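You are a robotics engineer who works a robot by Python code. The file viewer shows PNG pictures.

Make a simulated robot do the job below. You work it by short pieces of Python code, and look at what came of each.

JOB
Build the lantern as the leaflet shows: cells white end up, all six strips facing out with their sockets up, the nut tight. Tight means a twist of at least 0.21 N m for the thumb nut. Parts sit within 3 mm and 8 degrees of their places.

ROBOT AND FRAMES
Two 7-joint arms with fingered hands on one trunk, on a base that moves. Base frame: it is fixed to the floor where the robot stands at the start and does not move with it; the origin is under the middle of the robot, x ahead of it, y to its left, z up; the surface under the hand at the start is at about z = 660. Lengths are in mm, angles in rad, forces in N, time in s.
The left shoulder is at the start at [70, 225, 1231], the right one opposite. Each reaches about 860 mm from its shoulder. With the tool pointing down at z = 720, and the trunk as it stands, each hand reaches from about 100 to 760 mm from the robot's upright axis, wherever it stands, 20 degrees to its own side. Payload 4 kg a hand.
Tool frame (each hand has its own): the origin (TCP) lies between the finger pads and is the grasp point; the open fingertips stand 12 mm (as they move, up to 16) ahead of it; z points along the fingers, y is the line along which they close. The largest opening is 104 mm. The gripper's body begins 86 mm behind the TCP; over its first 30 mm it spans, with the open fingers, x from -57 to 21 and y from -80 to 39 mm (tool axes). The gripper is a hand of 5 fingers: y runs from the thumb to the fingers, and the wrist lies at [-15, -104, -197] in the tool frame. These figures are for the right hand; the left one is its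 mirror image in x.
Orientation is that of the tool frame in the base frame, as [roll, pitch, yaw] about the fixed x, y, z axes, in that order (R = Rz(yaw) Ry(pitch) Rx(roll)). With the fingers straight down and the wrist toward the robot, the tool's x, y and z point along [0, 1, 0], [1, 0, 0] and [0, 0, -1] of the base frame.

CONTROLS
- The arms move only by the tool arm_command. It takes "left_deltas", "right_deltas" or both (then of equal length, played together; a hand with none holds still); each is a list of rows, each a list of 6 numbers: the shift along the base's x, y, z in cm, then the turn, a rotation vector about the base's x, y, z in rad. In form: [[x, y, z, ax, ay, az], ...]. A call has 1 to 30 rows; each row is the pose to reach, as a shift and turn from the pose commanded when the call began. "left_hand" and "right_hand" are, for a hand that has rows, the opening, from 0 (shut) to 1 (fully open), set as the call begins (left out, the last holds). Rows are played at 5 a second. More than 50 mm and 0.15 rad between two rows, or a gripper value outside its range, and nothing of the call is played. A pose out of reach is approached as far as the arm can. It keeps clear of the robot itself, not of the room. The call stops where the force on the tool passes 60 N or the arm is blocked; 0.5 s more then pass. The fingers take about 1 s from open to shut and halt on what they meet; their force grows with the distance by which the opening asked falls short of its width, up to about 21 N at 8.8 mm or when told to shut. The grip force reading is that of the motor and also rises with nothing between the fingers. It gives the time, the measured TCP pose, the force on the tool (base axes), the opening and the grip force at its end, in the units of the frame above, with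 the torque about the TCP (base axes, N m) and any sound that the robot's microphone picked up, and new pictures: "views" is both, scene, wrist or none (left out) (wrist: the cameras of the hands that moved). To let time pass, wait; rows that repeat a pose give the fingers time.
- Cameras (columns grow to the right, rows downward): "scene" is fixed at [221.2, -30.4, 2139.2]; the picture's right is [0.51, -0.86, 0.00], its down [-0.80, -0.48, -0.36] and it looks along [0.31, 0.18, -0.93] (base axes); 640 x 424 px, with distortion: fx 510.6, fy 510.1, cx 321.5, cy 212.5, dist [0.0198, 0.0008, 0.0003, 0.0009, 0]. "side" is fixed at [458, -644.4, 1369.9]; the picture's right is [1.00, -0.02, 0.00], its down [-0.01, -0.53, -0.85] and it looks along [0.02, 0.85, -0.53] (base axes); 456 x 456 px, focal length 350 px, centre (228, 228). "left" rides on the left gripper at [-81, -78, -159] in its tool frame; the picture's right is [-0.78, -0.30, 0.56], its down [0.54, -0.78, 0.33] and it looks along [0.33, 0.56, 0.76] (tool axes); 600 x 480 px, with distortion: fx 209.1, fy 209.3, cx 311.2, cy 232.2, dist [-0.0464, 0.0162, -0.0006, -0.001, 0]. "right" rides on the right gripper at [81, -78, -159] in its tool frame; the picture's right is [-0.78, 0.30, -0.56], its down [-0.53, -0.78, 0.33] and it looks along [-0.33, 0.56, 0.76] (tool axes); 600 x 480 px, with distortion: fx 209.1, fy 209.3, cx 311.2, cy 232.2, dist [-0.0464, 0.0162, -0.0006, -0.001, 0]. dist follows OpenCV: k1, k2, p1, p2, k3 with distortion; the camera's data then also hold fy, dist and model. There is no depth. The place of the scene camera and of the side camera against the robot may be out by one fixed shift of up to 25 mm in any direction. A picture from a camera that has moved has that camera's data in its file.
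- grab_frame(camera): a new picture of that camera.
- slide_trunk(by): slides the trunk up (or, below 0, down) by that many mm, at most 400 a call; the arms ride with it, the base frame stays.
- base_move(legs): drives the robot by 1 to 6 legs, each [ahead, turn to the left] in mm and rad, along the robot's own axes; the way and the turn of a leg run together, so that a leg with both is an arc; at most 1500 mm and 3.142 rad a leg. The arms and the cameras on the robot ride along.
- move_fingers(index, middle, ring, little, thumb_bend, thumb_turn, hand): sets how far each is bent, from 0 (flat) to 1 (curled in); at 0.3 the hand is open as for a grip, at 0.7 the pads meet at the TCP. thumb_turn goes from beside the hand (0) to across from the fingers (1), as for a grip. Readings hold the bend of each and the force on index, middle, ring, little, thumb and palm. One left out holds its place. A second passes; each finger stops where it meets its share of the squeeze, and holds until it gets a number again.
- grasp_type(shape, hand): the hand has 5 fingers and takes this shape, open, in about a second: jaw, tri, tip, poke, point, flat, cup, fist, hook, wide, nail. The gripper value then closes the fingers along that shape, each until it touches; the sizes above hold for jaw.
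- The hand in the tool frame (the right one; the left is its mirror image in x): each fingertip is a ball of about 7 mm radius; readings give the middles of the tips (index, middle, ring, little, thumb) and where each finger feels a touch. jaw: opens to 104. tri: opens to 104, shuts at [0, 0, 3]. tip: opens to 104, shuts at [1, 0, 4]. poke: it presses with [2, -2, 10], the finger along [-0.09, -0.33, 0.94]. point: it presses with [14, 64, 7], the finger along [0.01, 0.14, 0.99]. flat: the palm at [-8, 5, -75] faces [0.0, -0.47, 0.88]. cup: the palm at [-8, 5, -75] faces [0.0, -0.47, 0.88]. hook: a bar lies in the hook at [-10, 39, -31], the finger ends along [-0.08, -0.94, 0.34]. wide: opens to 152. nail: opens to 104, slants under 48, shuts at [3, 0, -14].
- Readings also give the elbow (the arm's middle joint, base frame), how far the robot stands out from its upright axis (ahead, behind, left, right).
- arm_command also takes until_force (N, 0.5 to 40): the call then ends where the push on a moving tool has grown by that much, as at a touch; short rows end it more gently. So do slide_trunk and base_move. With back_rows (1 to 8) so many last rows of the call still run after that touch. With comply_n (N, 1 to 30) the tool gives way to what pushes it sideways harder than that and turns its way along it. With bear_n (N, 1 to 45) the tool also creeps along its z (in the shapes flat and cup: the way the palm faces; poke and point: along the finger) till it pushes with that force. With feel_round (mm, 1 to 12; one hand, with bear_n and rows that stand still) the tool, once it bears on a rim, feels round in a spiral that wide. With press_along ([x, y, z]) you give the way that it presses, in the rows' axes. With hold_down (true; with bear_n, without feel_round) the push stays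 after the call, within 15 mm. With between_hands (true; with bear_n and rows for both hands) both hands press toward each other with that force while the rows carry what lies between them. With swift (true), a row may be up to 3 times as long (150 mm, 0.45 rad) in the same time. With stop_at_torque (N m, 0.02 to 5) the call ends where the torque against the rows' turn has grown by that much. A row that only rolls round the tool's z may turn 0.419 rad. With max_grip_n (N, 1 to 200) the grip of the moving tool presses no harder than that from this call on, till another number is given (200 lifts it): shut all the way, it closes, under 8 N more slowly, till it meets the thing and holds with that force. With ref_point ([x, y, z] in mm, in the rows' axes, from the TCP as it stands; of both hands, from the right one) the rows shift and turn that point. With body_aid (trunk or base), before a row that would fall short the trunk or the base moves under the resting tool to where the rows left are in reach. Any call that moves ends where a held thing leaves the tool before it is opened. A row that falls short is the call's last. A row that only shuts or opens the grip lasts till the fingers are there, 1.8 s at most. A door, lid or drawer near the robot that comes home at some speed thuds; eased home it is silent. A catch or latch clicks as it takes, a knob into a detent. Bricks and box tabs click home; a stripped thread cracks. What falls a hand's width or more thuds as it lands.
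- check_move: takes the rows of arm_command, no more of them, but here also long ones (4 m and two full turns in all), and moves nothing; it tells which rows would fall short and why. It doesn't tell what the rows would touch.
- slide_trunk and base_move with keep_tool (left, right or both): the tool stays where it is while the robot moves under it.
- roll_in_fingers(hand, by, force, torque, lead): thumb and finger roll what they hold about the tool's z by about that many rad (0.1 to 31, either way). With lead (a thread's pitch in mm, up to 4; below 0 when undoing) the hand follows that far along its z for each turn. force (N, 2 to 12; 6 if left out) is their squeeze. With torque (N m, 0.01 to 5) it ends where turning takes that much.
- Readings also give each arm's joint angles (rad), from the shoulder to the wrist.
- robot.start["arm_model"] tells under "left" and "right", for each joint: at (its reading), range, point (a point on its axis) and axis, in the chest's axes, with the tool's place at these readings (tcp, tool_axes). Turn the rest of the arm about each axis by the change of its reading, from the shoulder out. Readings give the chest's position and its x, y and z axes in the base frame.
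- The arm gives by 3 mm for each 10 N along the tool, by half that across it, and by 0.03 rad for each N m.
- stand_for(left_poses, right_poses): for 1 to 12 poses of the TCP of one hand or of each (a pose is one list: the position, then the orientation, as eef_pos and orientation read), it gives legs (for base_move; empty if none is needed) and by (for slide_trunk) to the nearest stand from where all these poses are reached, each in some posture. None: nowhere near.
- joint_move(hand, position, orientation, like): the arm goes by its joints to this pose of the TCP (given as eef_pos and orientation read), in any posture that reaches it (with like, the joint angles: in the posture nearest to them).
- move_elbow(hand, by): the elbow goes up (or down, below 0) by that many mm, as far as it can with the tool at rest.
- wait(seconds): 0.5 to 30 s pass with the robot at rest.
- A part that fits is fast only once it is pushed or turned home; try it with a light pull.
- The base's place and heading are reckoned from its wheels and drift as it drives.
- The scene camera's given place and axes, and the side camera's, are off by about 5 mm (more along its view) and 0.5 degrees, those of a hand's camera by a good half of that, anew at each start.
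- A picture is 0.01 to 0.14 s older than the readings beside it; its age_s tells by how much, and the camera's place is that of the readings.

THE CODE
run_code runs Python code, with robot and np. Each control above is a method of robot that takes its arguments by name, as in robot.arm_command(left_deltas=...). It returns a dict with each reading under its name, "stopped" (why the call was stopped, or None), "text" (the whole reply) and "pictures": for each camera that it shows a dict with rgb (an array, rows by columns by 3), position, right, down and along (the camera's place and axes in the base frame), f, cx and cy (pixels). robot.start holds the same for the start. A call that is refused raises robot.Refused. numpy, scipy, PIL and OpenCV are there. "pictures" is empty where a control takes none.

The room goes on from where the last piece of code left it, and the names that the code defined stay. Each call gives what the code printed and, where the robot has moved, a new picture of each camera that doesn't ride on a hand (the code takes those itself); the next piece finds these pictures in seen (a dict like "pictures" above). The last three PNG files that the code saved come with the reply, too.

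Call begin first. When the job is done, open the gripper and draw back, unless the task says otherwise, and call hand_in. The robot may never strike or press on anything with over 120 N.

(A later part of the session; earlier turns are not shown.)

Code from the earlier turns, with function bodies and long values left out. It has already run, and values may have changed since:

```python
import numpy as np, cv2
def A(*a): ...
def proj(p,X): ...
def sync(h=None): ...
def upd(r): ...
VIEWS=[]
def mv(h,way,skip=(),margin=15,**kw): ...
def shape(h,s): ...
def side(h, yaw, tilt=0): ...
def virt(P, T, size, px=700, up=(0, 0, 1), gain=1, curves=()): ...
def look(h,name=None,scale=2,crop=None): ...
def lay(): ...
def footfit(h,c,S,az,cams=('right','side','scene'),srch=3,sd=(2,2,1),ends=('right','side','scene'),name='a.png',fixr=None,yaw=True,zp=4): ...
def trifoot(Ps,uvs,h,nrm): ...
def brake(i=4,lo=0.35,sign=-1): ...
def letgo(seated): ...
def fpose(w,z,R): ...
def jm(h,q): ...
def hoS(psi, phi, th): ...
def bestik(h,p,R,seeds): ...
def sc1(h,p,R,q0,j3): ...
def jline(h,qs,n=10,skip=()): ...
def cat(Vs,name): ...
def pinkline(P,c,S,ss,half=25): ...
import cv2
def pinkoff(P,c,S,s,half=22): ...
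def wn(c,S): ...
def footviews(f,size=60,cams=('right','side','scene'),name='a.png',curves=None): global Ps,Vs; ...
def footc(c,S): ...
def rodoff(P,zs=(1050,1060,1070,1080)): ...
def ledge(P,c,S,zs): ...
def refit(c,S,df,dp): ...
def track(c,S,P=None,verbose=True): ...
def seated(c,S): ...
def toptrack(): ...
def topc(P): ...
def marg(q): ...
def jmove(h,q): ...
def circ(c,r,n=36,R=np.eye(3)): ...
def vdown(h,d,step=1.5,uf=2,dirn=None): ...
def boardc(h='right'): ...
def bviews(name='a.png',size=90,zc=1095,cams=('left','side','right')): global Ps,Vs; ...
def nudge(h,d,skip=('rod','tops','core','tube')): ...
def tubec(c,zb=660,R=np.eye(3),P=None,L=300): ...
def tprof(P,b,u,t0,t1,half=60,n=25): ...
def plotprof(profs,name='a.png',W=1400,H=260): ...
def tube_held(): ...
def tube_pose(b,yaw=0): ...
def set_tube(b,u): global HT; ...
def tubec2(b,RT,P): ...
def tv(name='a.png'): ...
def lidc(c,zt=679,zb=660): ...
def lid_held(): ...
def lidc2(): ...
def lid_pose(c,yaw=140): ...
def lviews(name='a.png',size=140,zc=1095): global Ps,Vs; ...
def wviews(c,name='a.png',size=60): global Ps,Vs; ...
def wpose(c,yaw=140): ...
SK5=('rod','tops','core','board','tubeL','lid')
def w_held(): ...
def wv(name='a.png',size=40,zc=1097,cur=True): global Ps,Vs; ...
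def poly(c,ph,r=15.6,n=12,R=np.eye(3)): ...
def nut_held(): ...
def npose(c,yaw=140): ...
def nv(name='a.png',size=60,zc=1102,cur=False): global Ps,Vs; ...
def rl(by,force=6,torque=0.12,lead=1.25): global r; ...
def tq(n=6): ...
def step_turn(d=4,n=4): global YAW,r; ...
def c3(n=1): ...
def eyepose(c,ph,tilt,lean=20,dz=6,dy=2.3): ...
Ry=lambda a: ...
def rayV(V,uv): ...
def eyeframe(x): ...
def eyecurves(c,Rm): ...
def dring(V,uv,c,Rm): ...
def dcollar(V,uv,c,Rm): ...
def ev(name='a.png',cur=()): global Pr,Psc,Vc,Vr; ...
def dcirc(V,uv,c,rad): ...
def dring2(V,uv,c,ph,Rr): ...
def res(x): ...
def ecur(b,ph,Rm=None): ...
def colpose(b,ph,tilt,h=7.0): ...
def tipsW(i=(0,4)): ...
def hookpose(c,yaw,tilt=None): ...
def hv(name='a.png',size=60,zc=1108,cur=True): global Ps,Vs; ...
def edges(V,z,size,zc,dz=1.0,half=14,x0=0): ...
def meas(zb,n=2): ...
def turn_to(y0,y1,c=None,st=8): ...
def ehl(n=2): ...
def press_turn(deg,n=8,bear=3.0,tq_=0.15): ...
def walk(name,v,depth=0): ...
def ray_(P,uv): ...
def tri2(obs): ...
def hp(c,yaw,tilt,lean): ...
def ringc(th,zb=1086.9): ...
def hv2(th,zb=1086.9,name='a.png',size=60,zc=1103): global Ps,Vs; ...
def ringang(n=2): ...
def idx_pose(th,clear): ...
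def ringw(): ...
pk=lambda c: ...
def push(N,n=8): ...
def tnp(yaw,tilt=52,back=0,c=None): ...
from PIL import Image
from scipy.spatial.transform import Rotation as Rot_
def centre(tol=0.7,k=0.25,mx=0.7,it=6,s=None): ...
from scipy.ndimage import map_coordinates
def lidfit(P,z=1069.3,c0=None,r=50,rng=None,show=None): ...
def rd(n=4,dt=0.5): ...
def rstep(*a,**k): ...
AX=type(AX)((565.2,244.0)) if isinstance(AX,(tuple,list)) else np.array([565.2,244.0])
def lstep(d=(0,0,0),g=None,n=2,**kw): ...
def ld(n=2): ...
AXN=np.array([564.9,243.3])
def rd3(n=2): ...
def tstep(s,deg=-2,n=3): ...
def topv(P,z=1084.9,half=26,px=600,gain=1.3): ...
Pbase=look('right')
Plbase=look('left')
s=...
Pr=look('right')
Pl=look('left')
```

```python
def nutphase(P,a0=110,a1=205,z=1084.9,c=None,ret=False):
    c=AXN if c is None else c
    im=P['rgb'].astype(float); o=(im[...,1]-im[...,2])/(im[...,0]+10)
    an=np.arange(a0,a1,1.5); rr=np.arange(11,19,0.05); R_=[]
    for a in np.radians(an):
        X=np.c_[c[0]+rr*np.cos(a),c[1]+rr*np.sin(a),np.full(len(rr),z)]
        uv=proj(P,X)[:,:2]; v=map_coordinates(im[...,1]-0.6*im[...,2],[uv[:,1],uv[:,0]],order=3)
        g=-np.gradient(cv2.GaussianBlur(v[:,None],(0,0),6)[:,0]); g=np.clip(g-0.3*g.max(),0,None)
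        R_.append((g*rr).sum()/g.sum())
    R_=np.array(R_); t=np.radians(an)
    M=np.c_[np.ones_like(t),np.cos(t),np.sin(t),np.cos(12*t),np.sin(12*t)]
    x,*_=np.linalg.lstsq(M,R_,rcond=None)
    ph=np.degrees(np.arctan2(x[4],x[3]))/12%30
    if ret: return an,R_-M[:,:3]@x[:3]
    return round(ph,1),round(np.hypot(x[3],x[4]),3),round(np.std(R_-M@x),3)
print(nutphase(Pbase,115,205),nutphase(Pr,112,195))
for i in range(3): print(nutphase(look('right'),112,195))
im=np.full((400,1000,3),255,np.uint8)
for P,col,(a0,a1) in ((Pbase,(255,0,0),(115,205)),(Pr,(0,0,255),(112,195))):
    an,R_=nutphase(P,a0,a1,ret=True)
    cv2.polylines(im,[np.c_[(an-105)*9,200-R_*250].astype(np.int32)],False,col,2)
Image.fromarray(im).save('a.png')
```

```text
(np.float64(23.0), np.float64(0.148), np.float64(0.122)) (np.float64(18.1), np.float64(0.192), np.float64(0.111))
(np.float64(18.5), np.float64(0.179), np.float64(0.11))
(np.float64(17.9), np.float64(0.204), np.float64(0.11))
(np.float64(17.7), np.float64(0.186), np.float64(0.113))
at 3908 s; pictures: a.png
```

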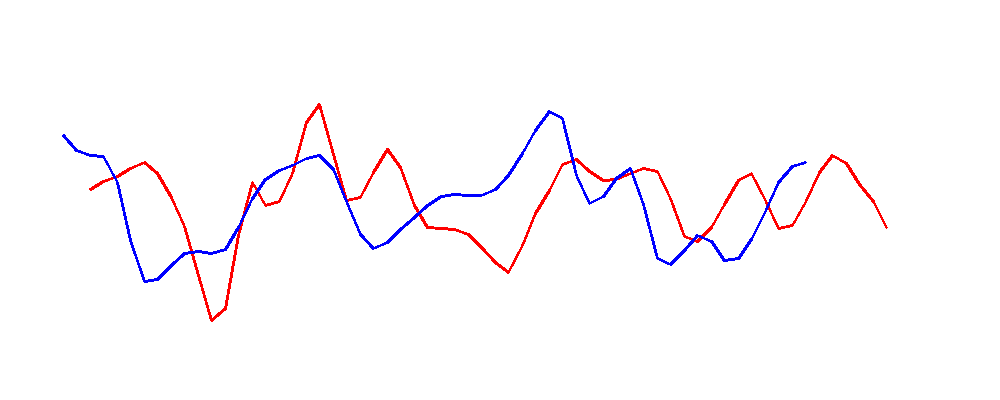

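```python
def ph2(P=None,a0=112,a1=190):
    P=look('right') if P is None else P
    c,n,sd=lidfit(P,c0=AXN,rng=None)
    return c.round(1),n,round(sd,2),nutphase(P,a0,a1,c=c)
print(ph2(Pbase),ph2(Pr))
def tstep(s,deg=-2,n=3,k=0.15,m=3):
    ref=np.array([*AXN,1080.])-s['p']
    f=s['F']; d=np.r_[np.clip(f[:2]*k,-0.45,0.45),0]
    r=rstep(d,yaw=deg,n=n,ref=ref)
    print('   end of move: T',r['right_wrist_torque'],'ff',r['right_finger forces'],r['left_finger forces'])
    return rd3(m)
for i in range(4):
    s=tstep(s,-3)
    if s['T'][2]>0.2 or s['tips'][:,2].max()>1083.5 or np.linalg.norm(s['F'])>6 or s['ff'][4]<3: break
print(ph2(a0=105,a1=180))
print(s['r']['right_fingertips'],s['r']['left_finger forces'])
```

```text
(array([563.2, 243. ]), 38, np.float64(0.86), (np.float64(17.9), np.float64(0.183), np.float64(0.101))) (array([565.3, 243.3]), 36, np.float64(0.55), (np.float64(19.0), np.float64(0.189), np.float64(0.121)))
   end of move: T [-0.02, -0.02, 0.07] ff [7.7, 10.5, 0.0, 0.0, 17.0, 0.0] [6.2, 3.7, 0.0, 0.0, 11.2, 0.0]
F [-1.7  0.1 -0.2] Tz 0.041 ff [ 7.3 10.6 16.6] grip 19.8 gap 20.6 z [1080.5 1079.3 1081.1] r [20.1 18.5 17.7] az [  74.   21. -142.] yaw 131.0 | FL [-0.4 -1.5  0.3] TLz -0.038 thL 11.1
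   end of move: T [0.04, -0.04, 0.19] ff [7.5, 10.5, 0.1, 0.0, 14.5, 0.0] [5.7, 3.5, 0.0, 0.1, 11.6, 0.0]
F [ 0.1  3.4 -0.1] Tz 0.164 ff [ 8.1 10.7 14.2] grip 18.6 gap 20.5 z [1078.1 1078.3 1080.5] r [18.6 18.8 18.5] az [  74.   16. -148.] yaw 128.6 | FL [-0.6 -2.3  0.6] TLz -0.050 thL 11.6
   end of move: T [0.0, -0.04, 0.12] ff [6.6, 8.8, 0.1, 0.0, 12.3, 0.1] [5.9, 3.4, 0.0, 0.1, 11.5, 0.1]
F [-1.5  2.6 -0.1] Tz 0.025 ff [ 5.5  7.5 11.3] grip 13.3 gap 17.6 z [1079.2 1080.3 1080.6] r [17.7 16.9 15.7] az [  76.    8. -160.] yaw 125.2 | FL [-0.  -1.9  0.3] TLz -0.028 thL 11.4
   end of move: T [0.01, -0.04, 0.1] ff [4.1, 6.8, 0.2, 0.0, 10.3, 0.0] [6.0, 3.5, 0.1, 0.0, 11.3, 0.0]
F [-1.6  1.7 -0.2] Tz 0.071 ff [ 3.9  7.3 10.6] grip 13.4 gap 18.5 z [1080.2 1080.4 1080.8] r [17.2 17.3 14.9] az [  75.   10. -163.] yaw 122.3 | FL [ 0.2 -1.6  0. ] TLz -0.061 thL 11.2
(array([562.6, 244.5]), 43, np.float64(0.79), (np.float64(16.4), np.float64(0.353), np.float64(0.204)))
[[8.6, 14.0, 3.2], [-9.8, 17.4, 2.9], [-24.9, -3.4, -65.6], [-39.6, -5.4, -70.5], [0.7, -13.0, 2.5]] [6.1, 3.5, 0.0, 0.0, 11.2, 0.1]
at 3917 s; pictures: scene, side
```

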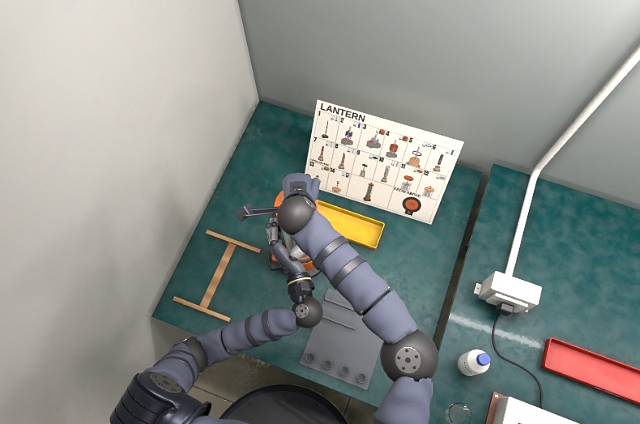

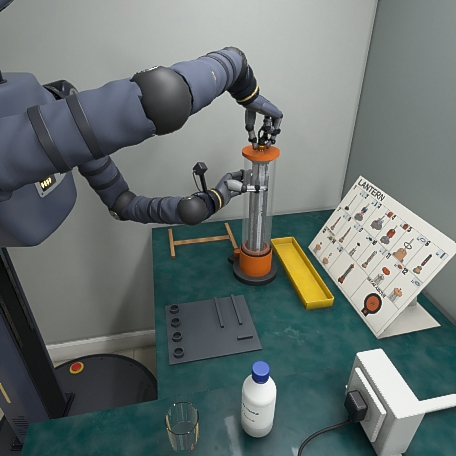

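```python
def regrip(yaw,z=1083.3,gs=(0.225,0.17,0.125),off=0.85,xo=0.0):
    rstep(g=0.36,n=6); s=rd3(1)
    Rm=side('right',yaw,90); tgt=np.array([*AXN,z])-off*Rm[:,1]-xo*Rm[:,0]
    for it in range(2):
        rv=Rot_.from_matrix(Rm@s['R'].T).as_rotvec(); d=(tgt-s['p'])/10
        n=max(2,int(np.linalg.norm(rv)/0.1)+2)
        rows=[[*map(float,d*min(1,(i+1)/(n-1))),*map(float,rv*min(1,(i+1)/(n-1)))] for i in range(n)]
        r=robot.arm_command(right_deltas=rows); upd(r)
        if r['stopped']: print(r['stopped'])
        s=rd3(1)
        if np.linalg.norm(tgt-s['p'])<0.9: break
    for g in gs:
        rstep(g=g,n=6); s=rd3(1)
        if np.linalg.norm(s['F'])>6: break
    return s
s=regrip(148)
Pr=look('right'); Pl=look('left')
cat([virt(P,A([*AX,1095]),90,px=600,gain=1.3) for P in (Pr,Pl)],'a.png')
```

```text
F [-0.1 -0.2 -0.3] Tz 0.001 ff [0. 0. 0.] grip 0.1 gap 38.7 z [1079.9 1079.3 1080.3] r [26.1 25.  27.5] az [  58.   18. -153.] yaw 122.1 | FL [-0.2 -0.3  0.1] TLz -0.049 thL 10.9
F [ 0.2 -0.4 -0.1] Tz 0.001 ff [0.1 0.1 0. ] grip 0.1 gap 38.7 z [1078.7 1078.2 1079.3] r [24.8 25.9 27.5] az [  77.   36. -121.] yaw 147.7 | FL [-0.2 -0.8 -0.2] TLz -0.049 thL 10.8
F [-0.1 -0.   0.2] Tz -0.030 ff [0.1 0.1 0.1] grip 0.1 gap 38.7 z [1081.4 1081.  1081.6] r [27.  26.8 26. ] az [  80.   42. -125.] yaw 148.0 | FL [-0.2 -0.8  0.4] TLz -0.069 thL 10.9
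F [0.7 0.7 1. ] Tz -0.051 ff [1.8 1.8 2.3] grip 1.1 gap 23.7 z [1081.2 1080.9 1082.1] r [22.  20.1 17.8] az [  87.   35. -127.] yaw 148.1 | FL [-0.6 -1.  -0.3] TLz -0.038 thL 10.8
F [2.  0.7 0.8] Tz -0.032 ff [5.4 6.2 9.4] grip 10.7 gap 22.1 z [1080.9 1081.4 1082.3] r [21.6 19.6 17.8] az [  83.   35. -123.] yaw 148.1 | FL [-0.6 -0.9  0.2] TLz -0.068 thL 10.9
F [ 2.5 -0.   1. ] Tz -0.030 ff [ 9.1  8.  15.8] grip 17.0 gap 20.0 z [1079.4 1079.8 1080.8] r [20.5 19.5 17.9] az [  84.   29. -118.] yaw 148.1 | FL [-0.6 -0.1  0.4] TLz -0.039 thL 10.8
at 3930 s; pictures: scene, side, a.png
```

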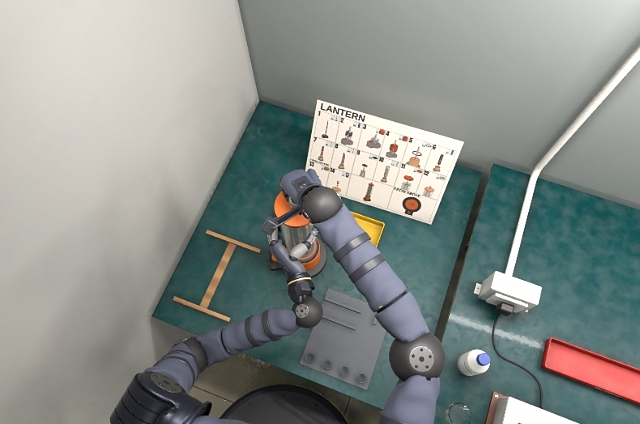

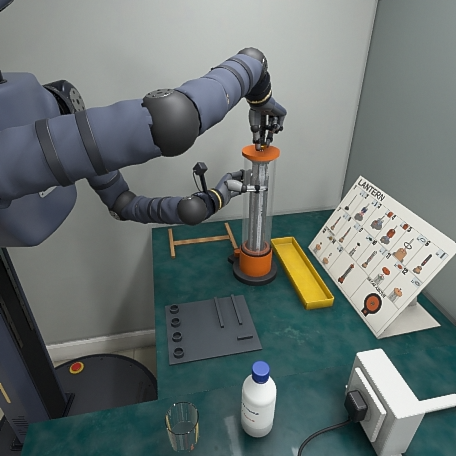

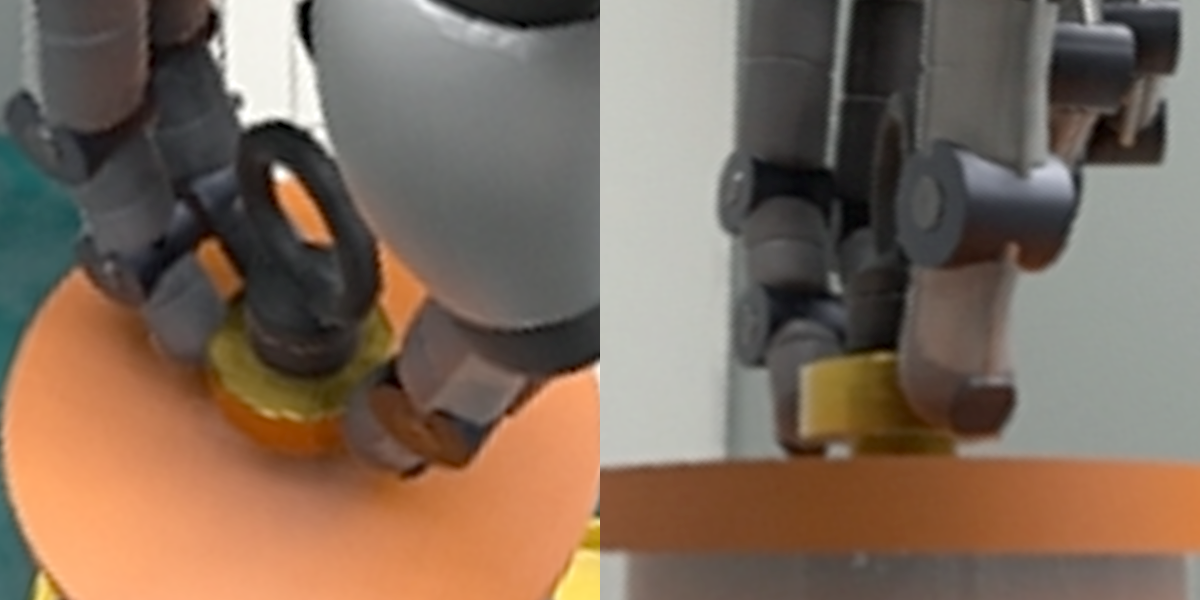

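```python
def twist(s,deg=-24,n=8,tq_=0.27,d=(0,0,0)):
    ref=np.array([*AXN,1080.])-s['p']
    rows=[[d[0]/10*(i+1)/n,d[1]/10*(i+1)/n,d[2]/10*(i+1)/n,0,0,float(np.radians(deg)*(i+1)/n)] for i in range(n)]
    r=robot.arm_command(right_deltas=rows,ref_point=[float(x) for x in ref],stop_at_torque=tq_); upd(r)
    print('stopped:',r['stopped']); print('   T',r['right_wrist_torque'],'F',r['right_ft_force'],'ff',r['right_finger forces'],r['left_finger forces'])
    for l in r['text'].split('\n'):
        if 'sound' in l.lower() or 'heard' in l.lower(): print(l)
    return r
r=twist(s); s=rd3(2); s=rd3(4)
print(ph2(a0=105,a1=180))
```

```text
stopped: None
   T [-0.07, -0.04, 0.01] F [3.6, 1.0, 15.2] ff [0.1, 0.0, 0.0, 0.1, 0.0, 0.0] [6.5, 4.2, 0.0, 0.0, 11.0, 0.0]
F [ 4.3  0.3 16.3] Tz 0.025 ff [0. 0. 0.] grip 2.6 gap 13.5 z [1090.  1092.  1091.9] r [18.6 15.1 11.7] az [  64.   -4. -125.] yaw 124.1 | FL [-2.4 -0.8  0.1] TLz -0.096 thL 11.0
F [ 3.6 -0.  16.4] Tz 0.020 ff [0. 0. 0.] grip 4.0 gap 14.0 z [1090.  1092.1 1092. ] r [18.5 15.4 11.9] az [  65.   -3. -126.] yaw 124.2 | FL [-2.2 -0.7 -0. ] TLz -0.099 thL 11.0
(array([563.8, 245.2]), 43, np.float64(0.81), (np.float64(15.2), np.float64(0.149), np.float64(0.098)))
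at 3935 s; pictures: scene, side
```

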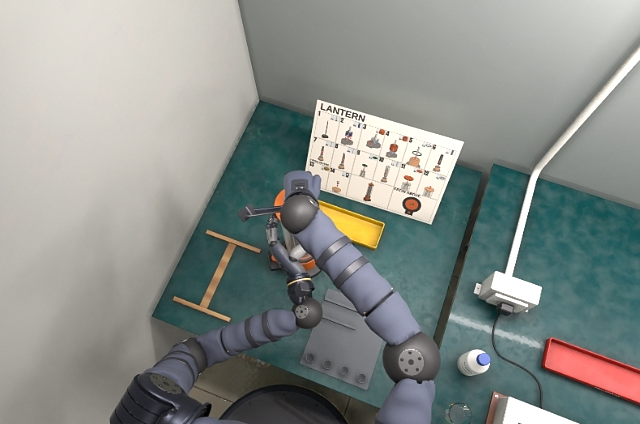

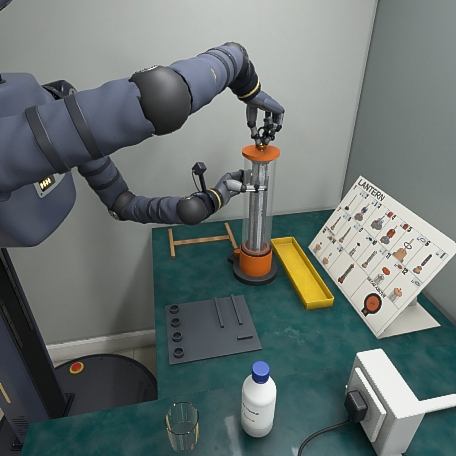

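```python
Pr=look('right'); Pl=look('left'); Ps=look('side')
print(s['p'],s['r']['right_fingertips'],s['r']['right_bend'])
cat([virt(P,A([*AX,1100]),90,px=600,gain=1.4) for P in (Pr,Pl,Ps)],'a.png')
```

```text
[ 565.5  243.4 1093.9] [[9.6, 15.3, 4.1], [-9.1, 11.7, 2.0], [-25.2, -6.7, -58.5], [-37.1, -7.9, -65.0], [-3.7, -11.8, 1.7]] [0.64, 0.69, 0.98, 0.98, 0.65, 1.0]
at 3935 s; pictures: a.png
```

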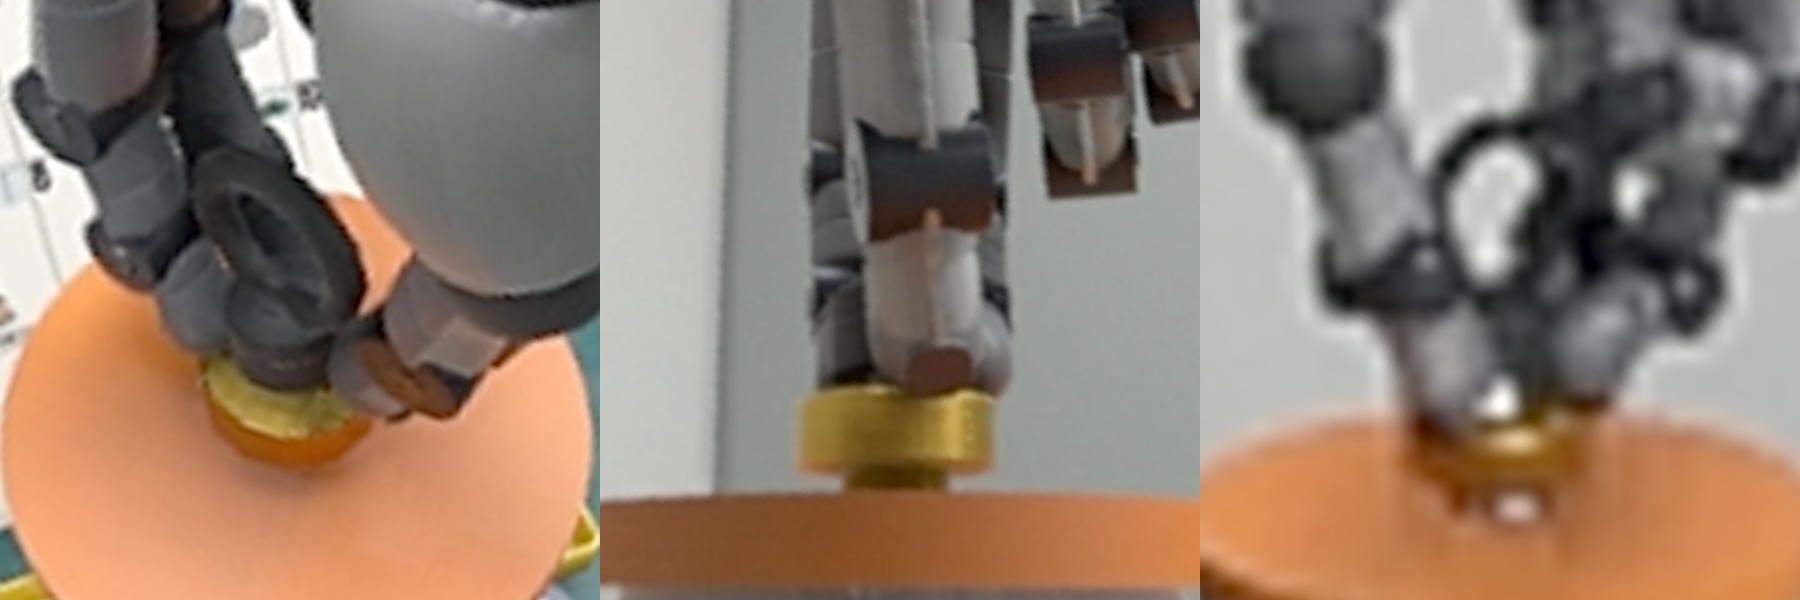

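```python
for i in range(6):
    rstep((0,0,2.0),n=3); s=rd3(1)
    if s['F'][2]<4: break
rstep(g=0.42,n=6); s=rd3(1)
Pr=look('right'); Pl=look('left'); Ps=look('side')
cat([virt(P,A([*AX,1100]),90,px=600,gain=1.4) for P in (Pr,Pl,Ps)],'a.png')
```

```text
F [ 2.6 -0.6 14.4] Tz 0.039 ff [0.1 0.1 0. ] grip 1.7 gap 13.0 z [1090.2 1092.2 1092.2] r [18.5 15.3 11.7] az [  65.   -3. -132.] yaw 124.2 | FL [-1.8 -0.6  0. ] TLz -0.101 thL 11.0
F [ 2.9 -0.6  9.8] Tz -0.041 ff [0.  0.1 0. ] grip 3.3 gap 13.4 z [1090.2 1091.4 1093. ] r [18.4 14.4 12.1] az [  65.   -4. -139.] yaw 124.2 | FL [-2.2 -1.2  0.2] TLz -0.090 thL 11.1
F [ 2.5 -0.6  8.6] Tz 0.020 ff [0.9 0.1 0. ] grip 2.0 gap 13.9 z [1090.9 1091.4 1093. ] r [18.  14.4 12.2] az [  61.   -5. -138.] yaw 124.1 | FL [-2.8 -1.3 -0.1] TLz -0.040 thL 11.1
F [ 2.7 -1.   5. ] Tz -0.016 ff [0.1 0.1 0.1] grip 0.1 gap 12.6 z [1089.8 1092.2 1092.8] r [15.7 14.1 15.6] az [  66.   -4. -140.] yaw 124.1 | FL [-3.2 -0.5 -0.3] TLz -0.072 thL 11.1
F [ 2.5 -0.3  1.9] Tz -0.015 ff [0.7 0.  0. ] grip 0.7 gap 12.6 z [1090.1 1092.2 1092.3] r [15.1 15.1 16. ] az [  67.   -4. -140.] yaw 124.1 | FL [-3.8 -1.5  0.3] TLz -0.061 thL 11.1
F [-0.4 -0.1 -0.2] Tz 0.010 ff [0.1 0.  0.1] grip 0.0 gap 44.2 z [1089.7 1090.7 1090.8] r [29.2 28.3 31. ] az [  53.   19. -146.] yaw 124.3 | FL [-3.3 -0.9 -0. ] TLz -0.091 thL 11.0
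at 3946 s; pictures: scene, side, a.png
```

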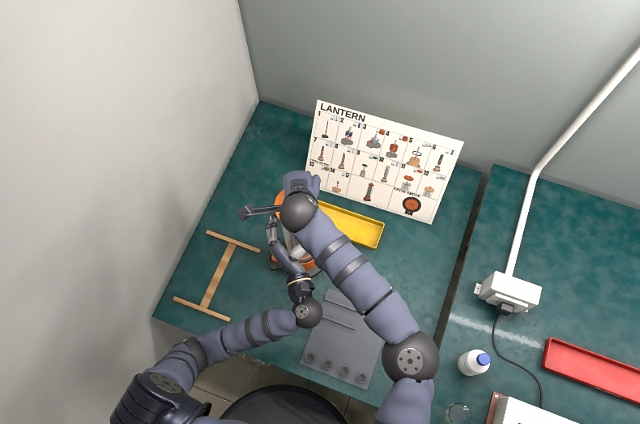

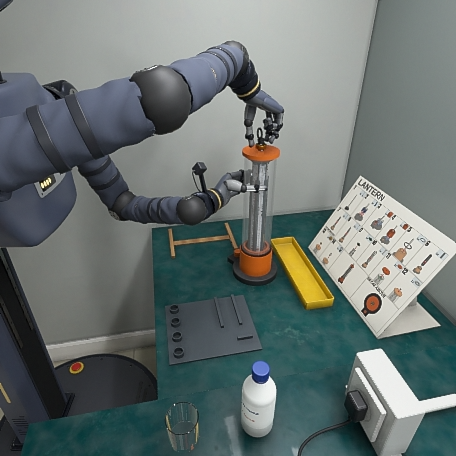

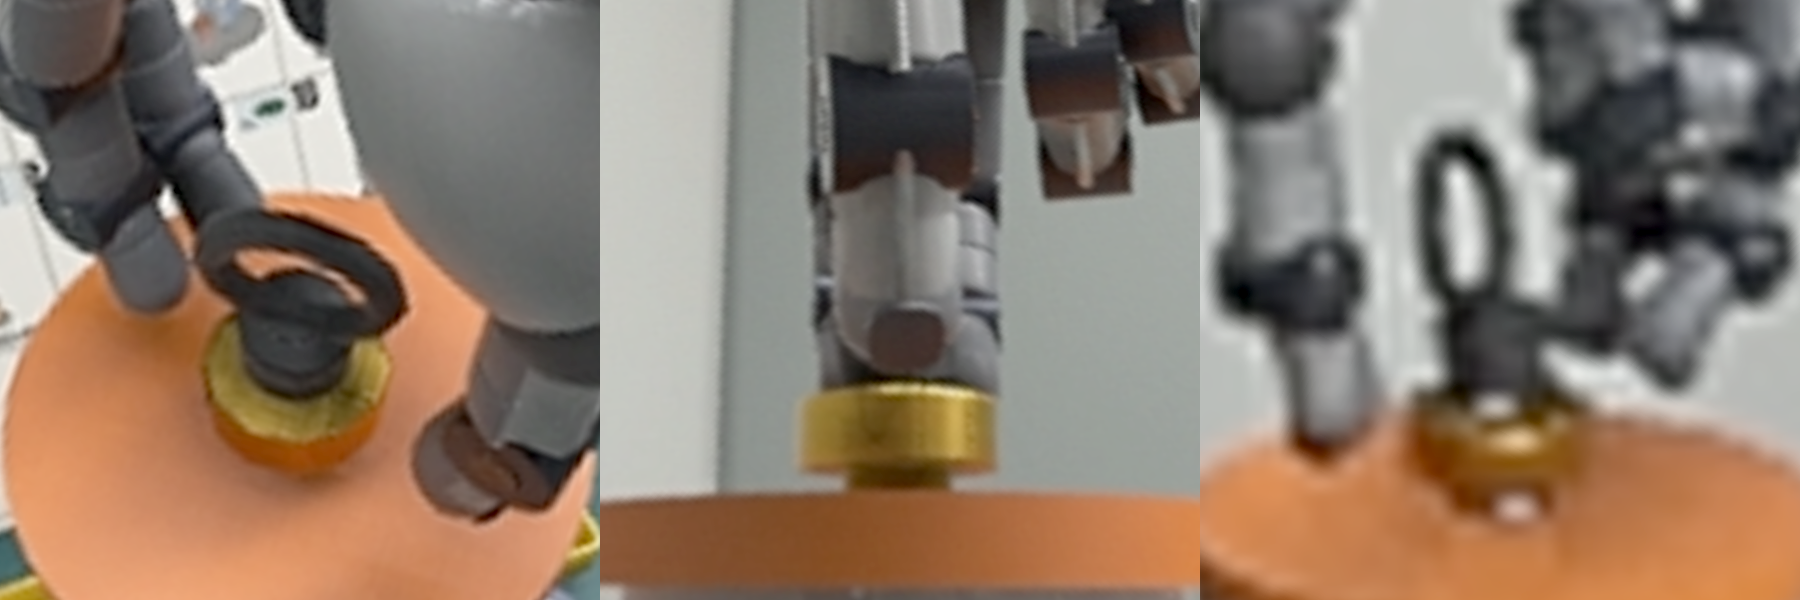

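```python
lstep((-0.8,-0.2,0),n=2); F,r=ld(1)
rstep(g=0.55,n=4)
r=rstep((0,0,25),n=8,until_force=2); s=rd3(1)
sync('right')
mv('right',[(A([AX[0],AX[1],1150]),side('right',124,90)),(A([AX[0],AX[1],1150]),side('right',142,90))],skip=SK5)
Pr=look('right'); Pl=look('left')
print(type(VIEWS),len(VIEWS))
for i in range(len(VIEWS)-45,len(VIEWS)):
    v=VIEWS[i]
    if v.get('h')=='right' and 'rgb' in v: print(i,np.round(v['position'],0),np.round(v['tcp'][0],0) if 'tcp' in v else '')
cat([virt(P,A([*AX,1100]),90,px=600,gain=1.4) for P in (Pr,Pl)],'a.png')
```

```text
L F [-3.5 -1.6  0.2] T [-0.04  0.01 -0.02] gap 79.4 grip 10.9 ff [6.2, 4.0, 0.1, 0.1, 11.2, 0.0] p [563.3, 242.6, 979.2] tips [[-4.6, 46.6, 4.7], [11.2, 47.0, 4.4], [0.0, -47.5, 3.4]]
F [-0.2  0.  -0.1] Tz -0.020 ff [0.1 0.  0.1] grip 0.0 gap 55.8 z [1114.7 1115.8 1115.8] r [33.8 33.9 39.8] az [  48.   21. -146.] yaw 124.3 | FL [-3.  -1.5 -0.2] TLz -0.049 thL 11.1
R t=3951 p [566.8, 243.1, 1151.4] F [0.0, 0.0, 0.1] T [-0.03, 0.01, 0.02] gap 55.8 grip 0.0 ff [0.1, 0.0, 0.1, 0.0, 0.0, 0.1]  
<class 'list'> 1356
1311 [ 534.  163. 1257.] [ 575.  238. 1082.]
1313 [ 536.  161. 1263.] [ 575.  238. 1082.]
1315 [ 549.  143. 1282.] [ 592.  214. 1109.]
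1316 [ 549.  143. 1282.] [ 592.  214. 1109.]
1323 [ 549.  143. 1282.] [ 592.  214. 1109.]
1324 [ 467.  224. 1322.] [ 577.  231. 1165.]
1326 [ 456.  232. 1306.] [ 565.  244. 1150.]
1328 [ 455.  230. 1253.] [ 563.  242. 1096.]
1332 [ 457.  231. 1240.] [ 566.  244. 1083.]
1334 [ 457.  231. 1240.] [ 566.  244. 1083.]
1335 [ 458.  246. 1240.] [ 568.  243. 1083.]
1337 [ 455.  230. 1240.] [ 564.  242. 1082.]
1339 [ 455.  247. 1241.] [ 563.  244. 1083.]
1341 [ 455.  247. 1241.] [ 563.  244. 1083.]
1342 [ 455.  247. 1241.] [ 563.  244. 1083.]
1343 [ 455.  247. 1241.] [ 563.  244. 1083.]
1344 [ 456.  270. 1241.] [ 562.  245. 1083.]
1345 [ 457.  219. 1240.] [ 565.  243. 1084.]
1347 [ 455.  265. 1249.] [ 566.  243. 1094.]
1348 [ 455.  265. 1249.] [ 566.  243. 1094.]
1351 [ 455.  266. 1251.] [ 563.  243. 1094.]
1354 [ 457.  233. 1307.] [ 567.  243. 1151.]
at 3951 s; pictures: scene, side, a.png
```

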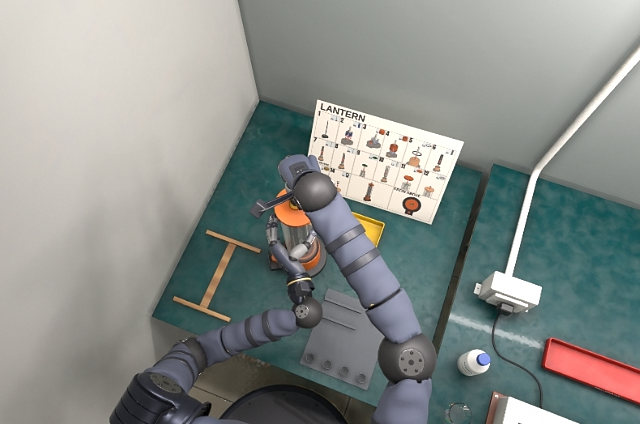

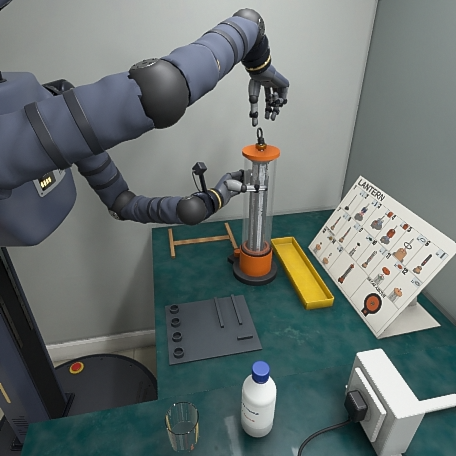

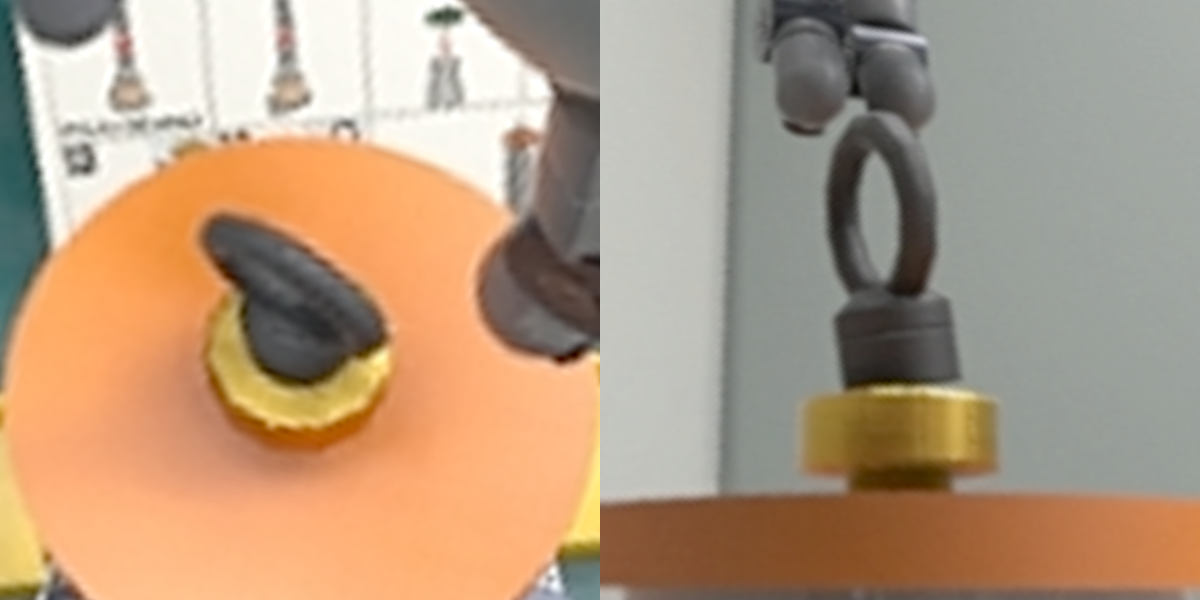

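```python
for i in range(5):
    F,r=ld(1)
    if np.linalg.norm(F[:2])<1: break
    d=F[:2]/np.linalg.norm(F[:2])*min(1.0,0.3*np.linalg.norm(F[:2])); lstep((d[0],d[1],0),n=2)
sync('left')
def nutphase2(P,a0,a1,z=1084.9):
    c=AXN.copy()
    im=P['rgb'].astype(float); ch=im[...,1]-0.6*im[...,2]
    for it in range(3):
        an=np.arange(a0,a1,1.5); rr=np.arange(12,18.5,0.05); R_=[]
        for a in np.radians(an):
            X=np.c_[c[0]+rr*np.cos(a),c[1]+rr*np.sin(a),np.full(len(rr),z)]
            uv=proj(P,X)[:,:2]; v=map_coordinates(ch,[uv[:,1],uv[:,0]],order=3)
            g=-np.gradient(cv2.GaussianBlur(v[:,None],(0,0),6)[:,0]); g=np.clip(g-0.3*g.max(),0,None)
            R_.append((g*rr).sum()/g.sum())
        R_=np.array(R_); t=np.radians(an)
        M=np.c_[np.cos(t),np.sin(t),np.cos(12*t),np.sin(12*t)]
        x,*_=np.linalg.lstsq(M,R_-14.7,rcond=None); c=c+x[:2]
    return c.round(1),round(np.degrees(np.arctan2(x[3],x[2]))/12%30,1),round(np.hypot(x[2],x[3]),2),round(np.std(R_-14.7-M@x),2)
Pn=look('right')
for i,(a0,a1) in ((1316,(190,350)),(1323,(190,350)),(1326,(100,240)),(1328,(100,240)),(1351,(100,240)),(1354,(110,250)),(-1,(110,250))):
    print(i,nutphase2(VIEWS[i],a0,a1))
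Image.fromarray(np.hstack([topv(VIEWS[i],half=20,px=450,gain=1.0) for i in (1323,1326,1351,-1)])).save('a.png')
```

```text
L F [-3.  -1.2  0.2] T [-0.04 -0.03 -0.05] gap 79.4 grip 10.8 ff [6.0, 4.1, 0.0, 0.0, 11.1, 0.1] p [562.6, 243.9, 979.6] tips [[-4.6, 46.6, 4.7], [11.2, 47.0, 4.4], [0.0, -47.5, 3.4]]
L F [-0.9 -0.4 -0.1] T [ 0.    0.03 -0.07] gap 79.4 grip 11.0 ff [6.3, 4.1, 0.0, 0.0, 11.0, 0.0] p [562.3, 243.9, 979.6] tips [[-4.6, 46.6, 4.7], [11.2, 47.0, 4.4], [0.0, -47.5, 3.4]]
L F [-0.3 -0.   1.9] T [ 0.05  0.01 -0.06] gap 79.4 grip 10.5 ff [6.4, 4.2, 0.0, 0.0, 10.7, 0.1] p [562.4, 243.9, 978.8] tips [[-5.8, 47.8, 5.3], [9.7, 47.1, 4.3], [-0.8, -46.5, 2.6]]
1316 (array([565.2, 244.8]), np.float64(23.5), np.float64(0.18), np.float64(0.39))
1323 (array([565.2, 244.8]), np.float64(23.3), np.float64(0.18), np.float64(0.4))
1326 (array([565.9, 243.2]), np.float64(20.7), np.float64(0.07), np.float64(0.23))
1328 (array([565.1, 243. ]), np.float64(18.9), np.float64(0.14), np.float64(0.17))
1351 (array([564.1, 244.1]), np.float64(17.3), np.float64(0.16), np.float64(0.63))
1354 (array([565.8, 244. ]), np.float64(17.6), np.float64(0.22), np.float64(0.2))
-1 (array([565.9, 243.9]), np.float64(16.5), np.float64(0.22), np.float64(0.18))
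at 3954 s; pictures: scene, side, a.png
```

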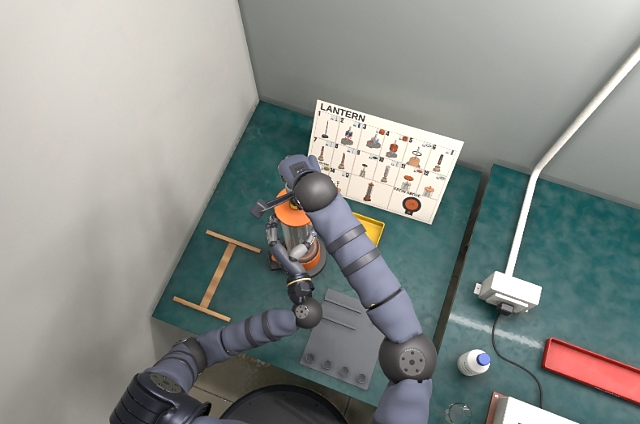

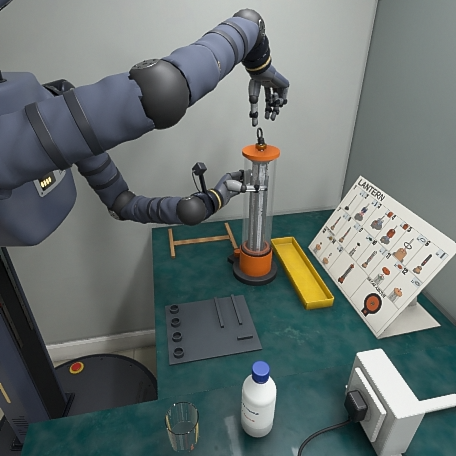

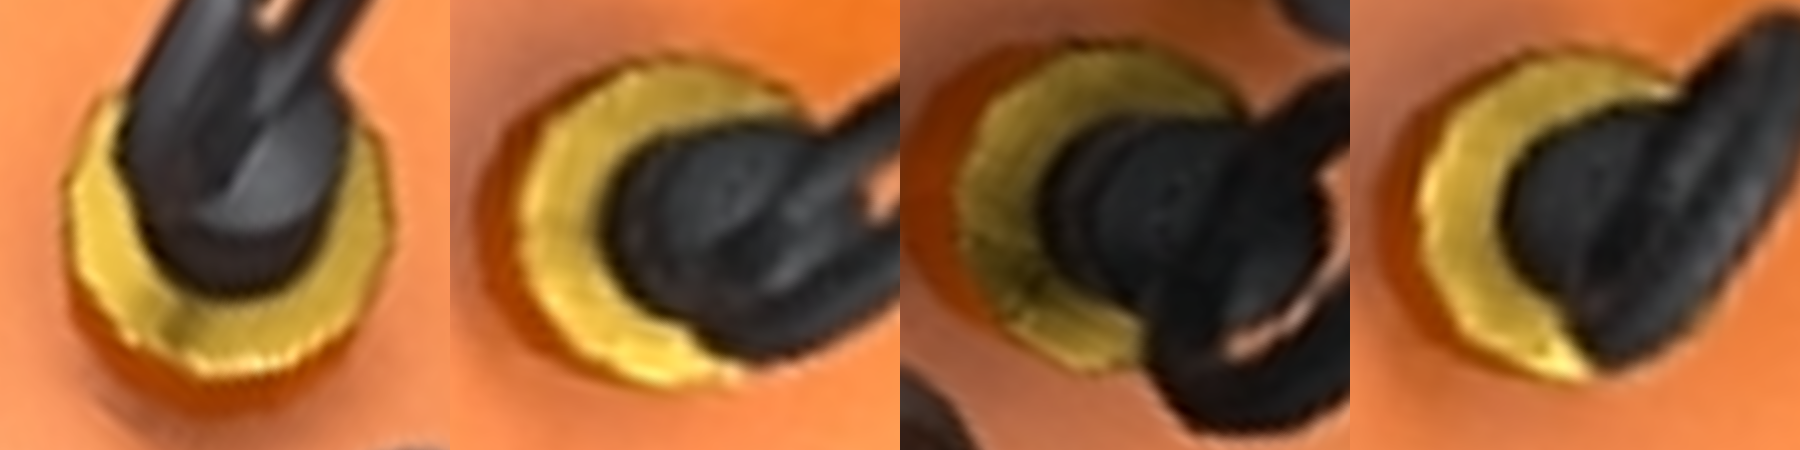

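```python
AXN=np.array([565.3,243.7])
sync('right')
r=shape('right','tip')
rstep(g=0.5,n=5); sync('right')
mv('right',[(A([*AXN,1140]),side('right',152,90))],skip=SK5)
def rd2(n=2):
    out=[robot.wait(seconds=0.5) for _ in range(n)]; r=out[-1]; upd(r)
    m=lambda k:np.mean([o[k] for o in out],0)
    F=m('right_mean force');T=m('right_wrist_torque');FL=m('left_mean force');TL=m('left_wrist_torque')
    p=np.array(r['right_eef_pos']); Rm=Rot_.from_euler('xyz',r['right_orientation']).as_matrix()
    tips=np.array(r['right_fingertips'])[[0,4]]@Rm.T+p
    C=np.array([*AXN,1080.])
    Ta=T+np.cross((p-C)/1000,F); TLa=TL+np.cross((np.array(r['left_eef_pos'])-C)/1000,FL)
    d=tips[:,:2]-AXN
    print(f"F {F.round(1)} Tz {Ta[2]:.3f} ff {m('right_finger forces')[[0,1,4]].round(1)} grip {r['right_finger_force']} gap {r['right_finger_gap']} z {tips[:,2].round(1)} r {np.linalg.norm(d,axis=1).round(1)} az {np.degrees(np.arctan2(d[:,1],d[:,0])).round(0)} yaw {np.degrees(np.arctan2(Rm[1,0],Rm[0,0])):.1f} thx {r['right_fingertips'][4][0]} | FL {FL.round(1)} TLz {TLa[2]:.3f} thL {r['left_finger forces'][4]}")
    return dict(F=F,T=Ta,p=p,R=Rm,tips=tips,ff=m('right_finger forces'),r=r,FL=FL,TL=TLa)
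s=rd2(1)
d=AXN-s['p'][:2]
r=rstep((d[0],d[1],-28),n=12,until_force=1.5); s=rd2(1)
if not r['stopped']:
    d=AXN-s['p'][:2]
    r=rstep((d[0],d[1],-14),n=8,until_force=1.5); s=rd2(1)
Pr=look('right'); Pl=look('left'); Ps=look('side')
cat([virt(P,A([*AX,1115]),110,px=600,gain=1.4) for P in (Pr,Pl,Ps)],'a.png')
```

```text
R t=3958 p [563.6, 244.7, 1138.9] F [0.0, 0.3, 0.5] T [0.0, 0.01, 0.02] gap 50.9 grip 0.1 ff [0.0, 0.0, 0.0, 0.0, 0.1, 0.0]  
F [ 0.  0. -0.] Tz 0.010 ff [0.  0.1 0. ] grip 0.0 gap 50.9 z [1135.  1136.4] r [33.1 33.1] az [  65. -122.] yaw 151.9 thx 0.1 | FL [-0.2 -0.   1.8] TLz -0.050 thL 10.7
F [ 0.1  0.3 -0. ] Tz 0.011 ff [0. 0. 0.] grip 0.0 gap 50.9 z [1107.8 1109.2] r [33.8 32.3] az [  59. -115.] yaw 151.9 thx 0.1 | FL [-0.3 -0.1  1.7] TLz -0.050 thL 10.8
F [-0.1 -0.2 -0. ] Tz -0.020 ff [0. 0. 0.] grip 0.0 gap 50.9 z [1092.3 1093.7] r [33.4 32.7] az [  63. -119.] yaw 151.9 thx 0.1 | FL [-0.3 -0.4  1.5] TLz -0.039 thL 10.6
at 3964 s; pictures: scene, side, a.png
```

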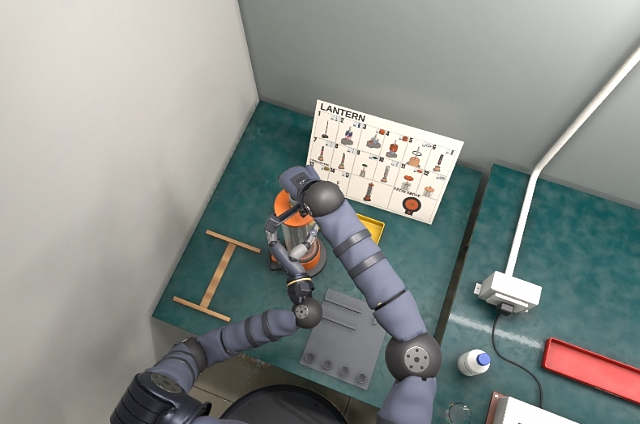

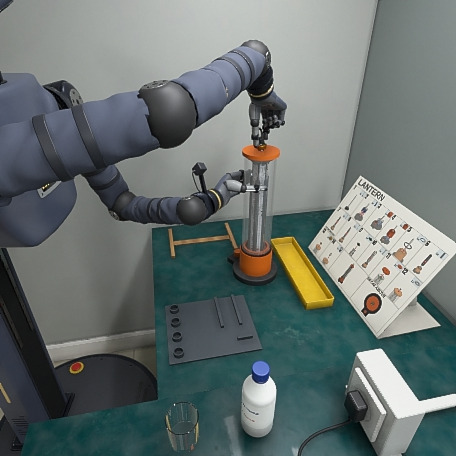

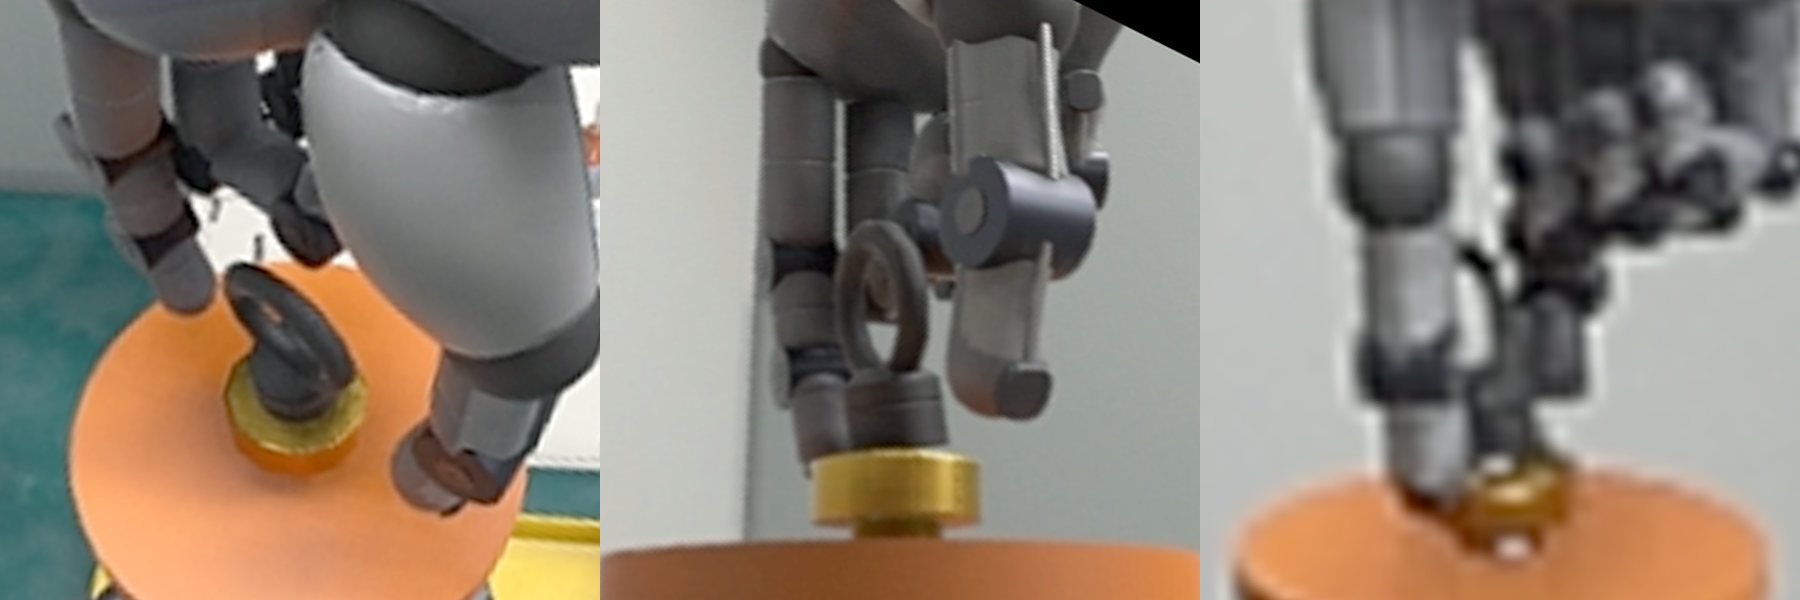

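```python
d=AXN-s['p'][:2]
rv=-0.03*s['R'][:,0]
rows=[[d[0]/10*k,d[1]/10*k,-1.4*k,*(rv*k)] for k in np.linspace(1/7,1,7)]
r=robot.arm_command(right_deltas=[[float(x) for x in r_] for r_ in rows],until_force=1.5); upd(r); print(r['stopped']); s=rd2(1)
for g in (0.36,0.27):
    rstep(g=g,n=5); s=rd2(1)
Pr=look('right'); Pl=look('left'); Ps=look('side')
cat([virt(P,A([*AX,1105]),100,px=600,gain=1.4) for P in (Pr,Pl,Ps)],'a.png')
```

```text
None
F [-0.1  0.2 -0.3] Tz -0.010 ff [0.  0.  0.1] grip 0.1 gap 50.9 z [1080.5 1080.1] r [31.5 34.5] az [  61. -117.] yaw 152.1 thx 0.1 | FL [ 0.1 -0.2  2. ] TLz -0.039 thL 10.8
F [ 0.1  0.3 -0.3] Tz -0.020 ff [0. 0. 0.] grip 0.0 gap 36.7 z [1080.7 1080.2] r [24.1 27.5] az [  62. -117.] yaw 152.1 thx 0.0 | FL [-0.2 -0.3  1.9] TLz -0.079 thL 10.7
F [-0.2  1.1  0.8] Tz 0.010 ff [3.3 0.  0. ] grip 2.9 gap 29.1 z [1079.4 1080.8] r [19.6 20.4] az [  62. -116.] yaw 152.1 thx -0.2 | FL [ 0.1 -0.5  2.1] TLz -0.039 thL 11.0
Traceback (most recent call last):
  File "code696", line 7, in <module>
    Pr=look('right'); Pl=look('left'); Ps=look('side')
  File "code61", line 13, in look
    P=dict(grab(h)); P['h']=h; P['id']=len(VIEWS); P=fix(P)
                                                     ~~~^^^
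TypeError: 'numpy.ndarray' object is not callable
at 3971 s; pictures: scene, side
```

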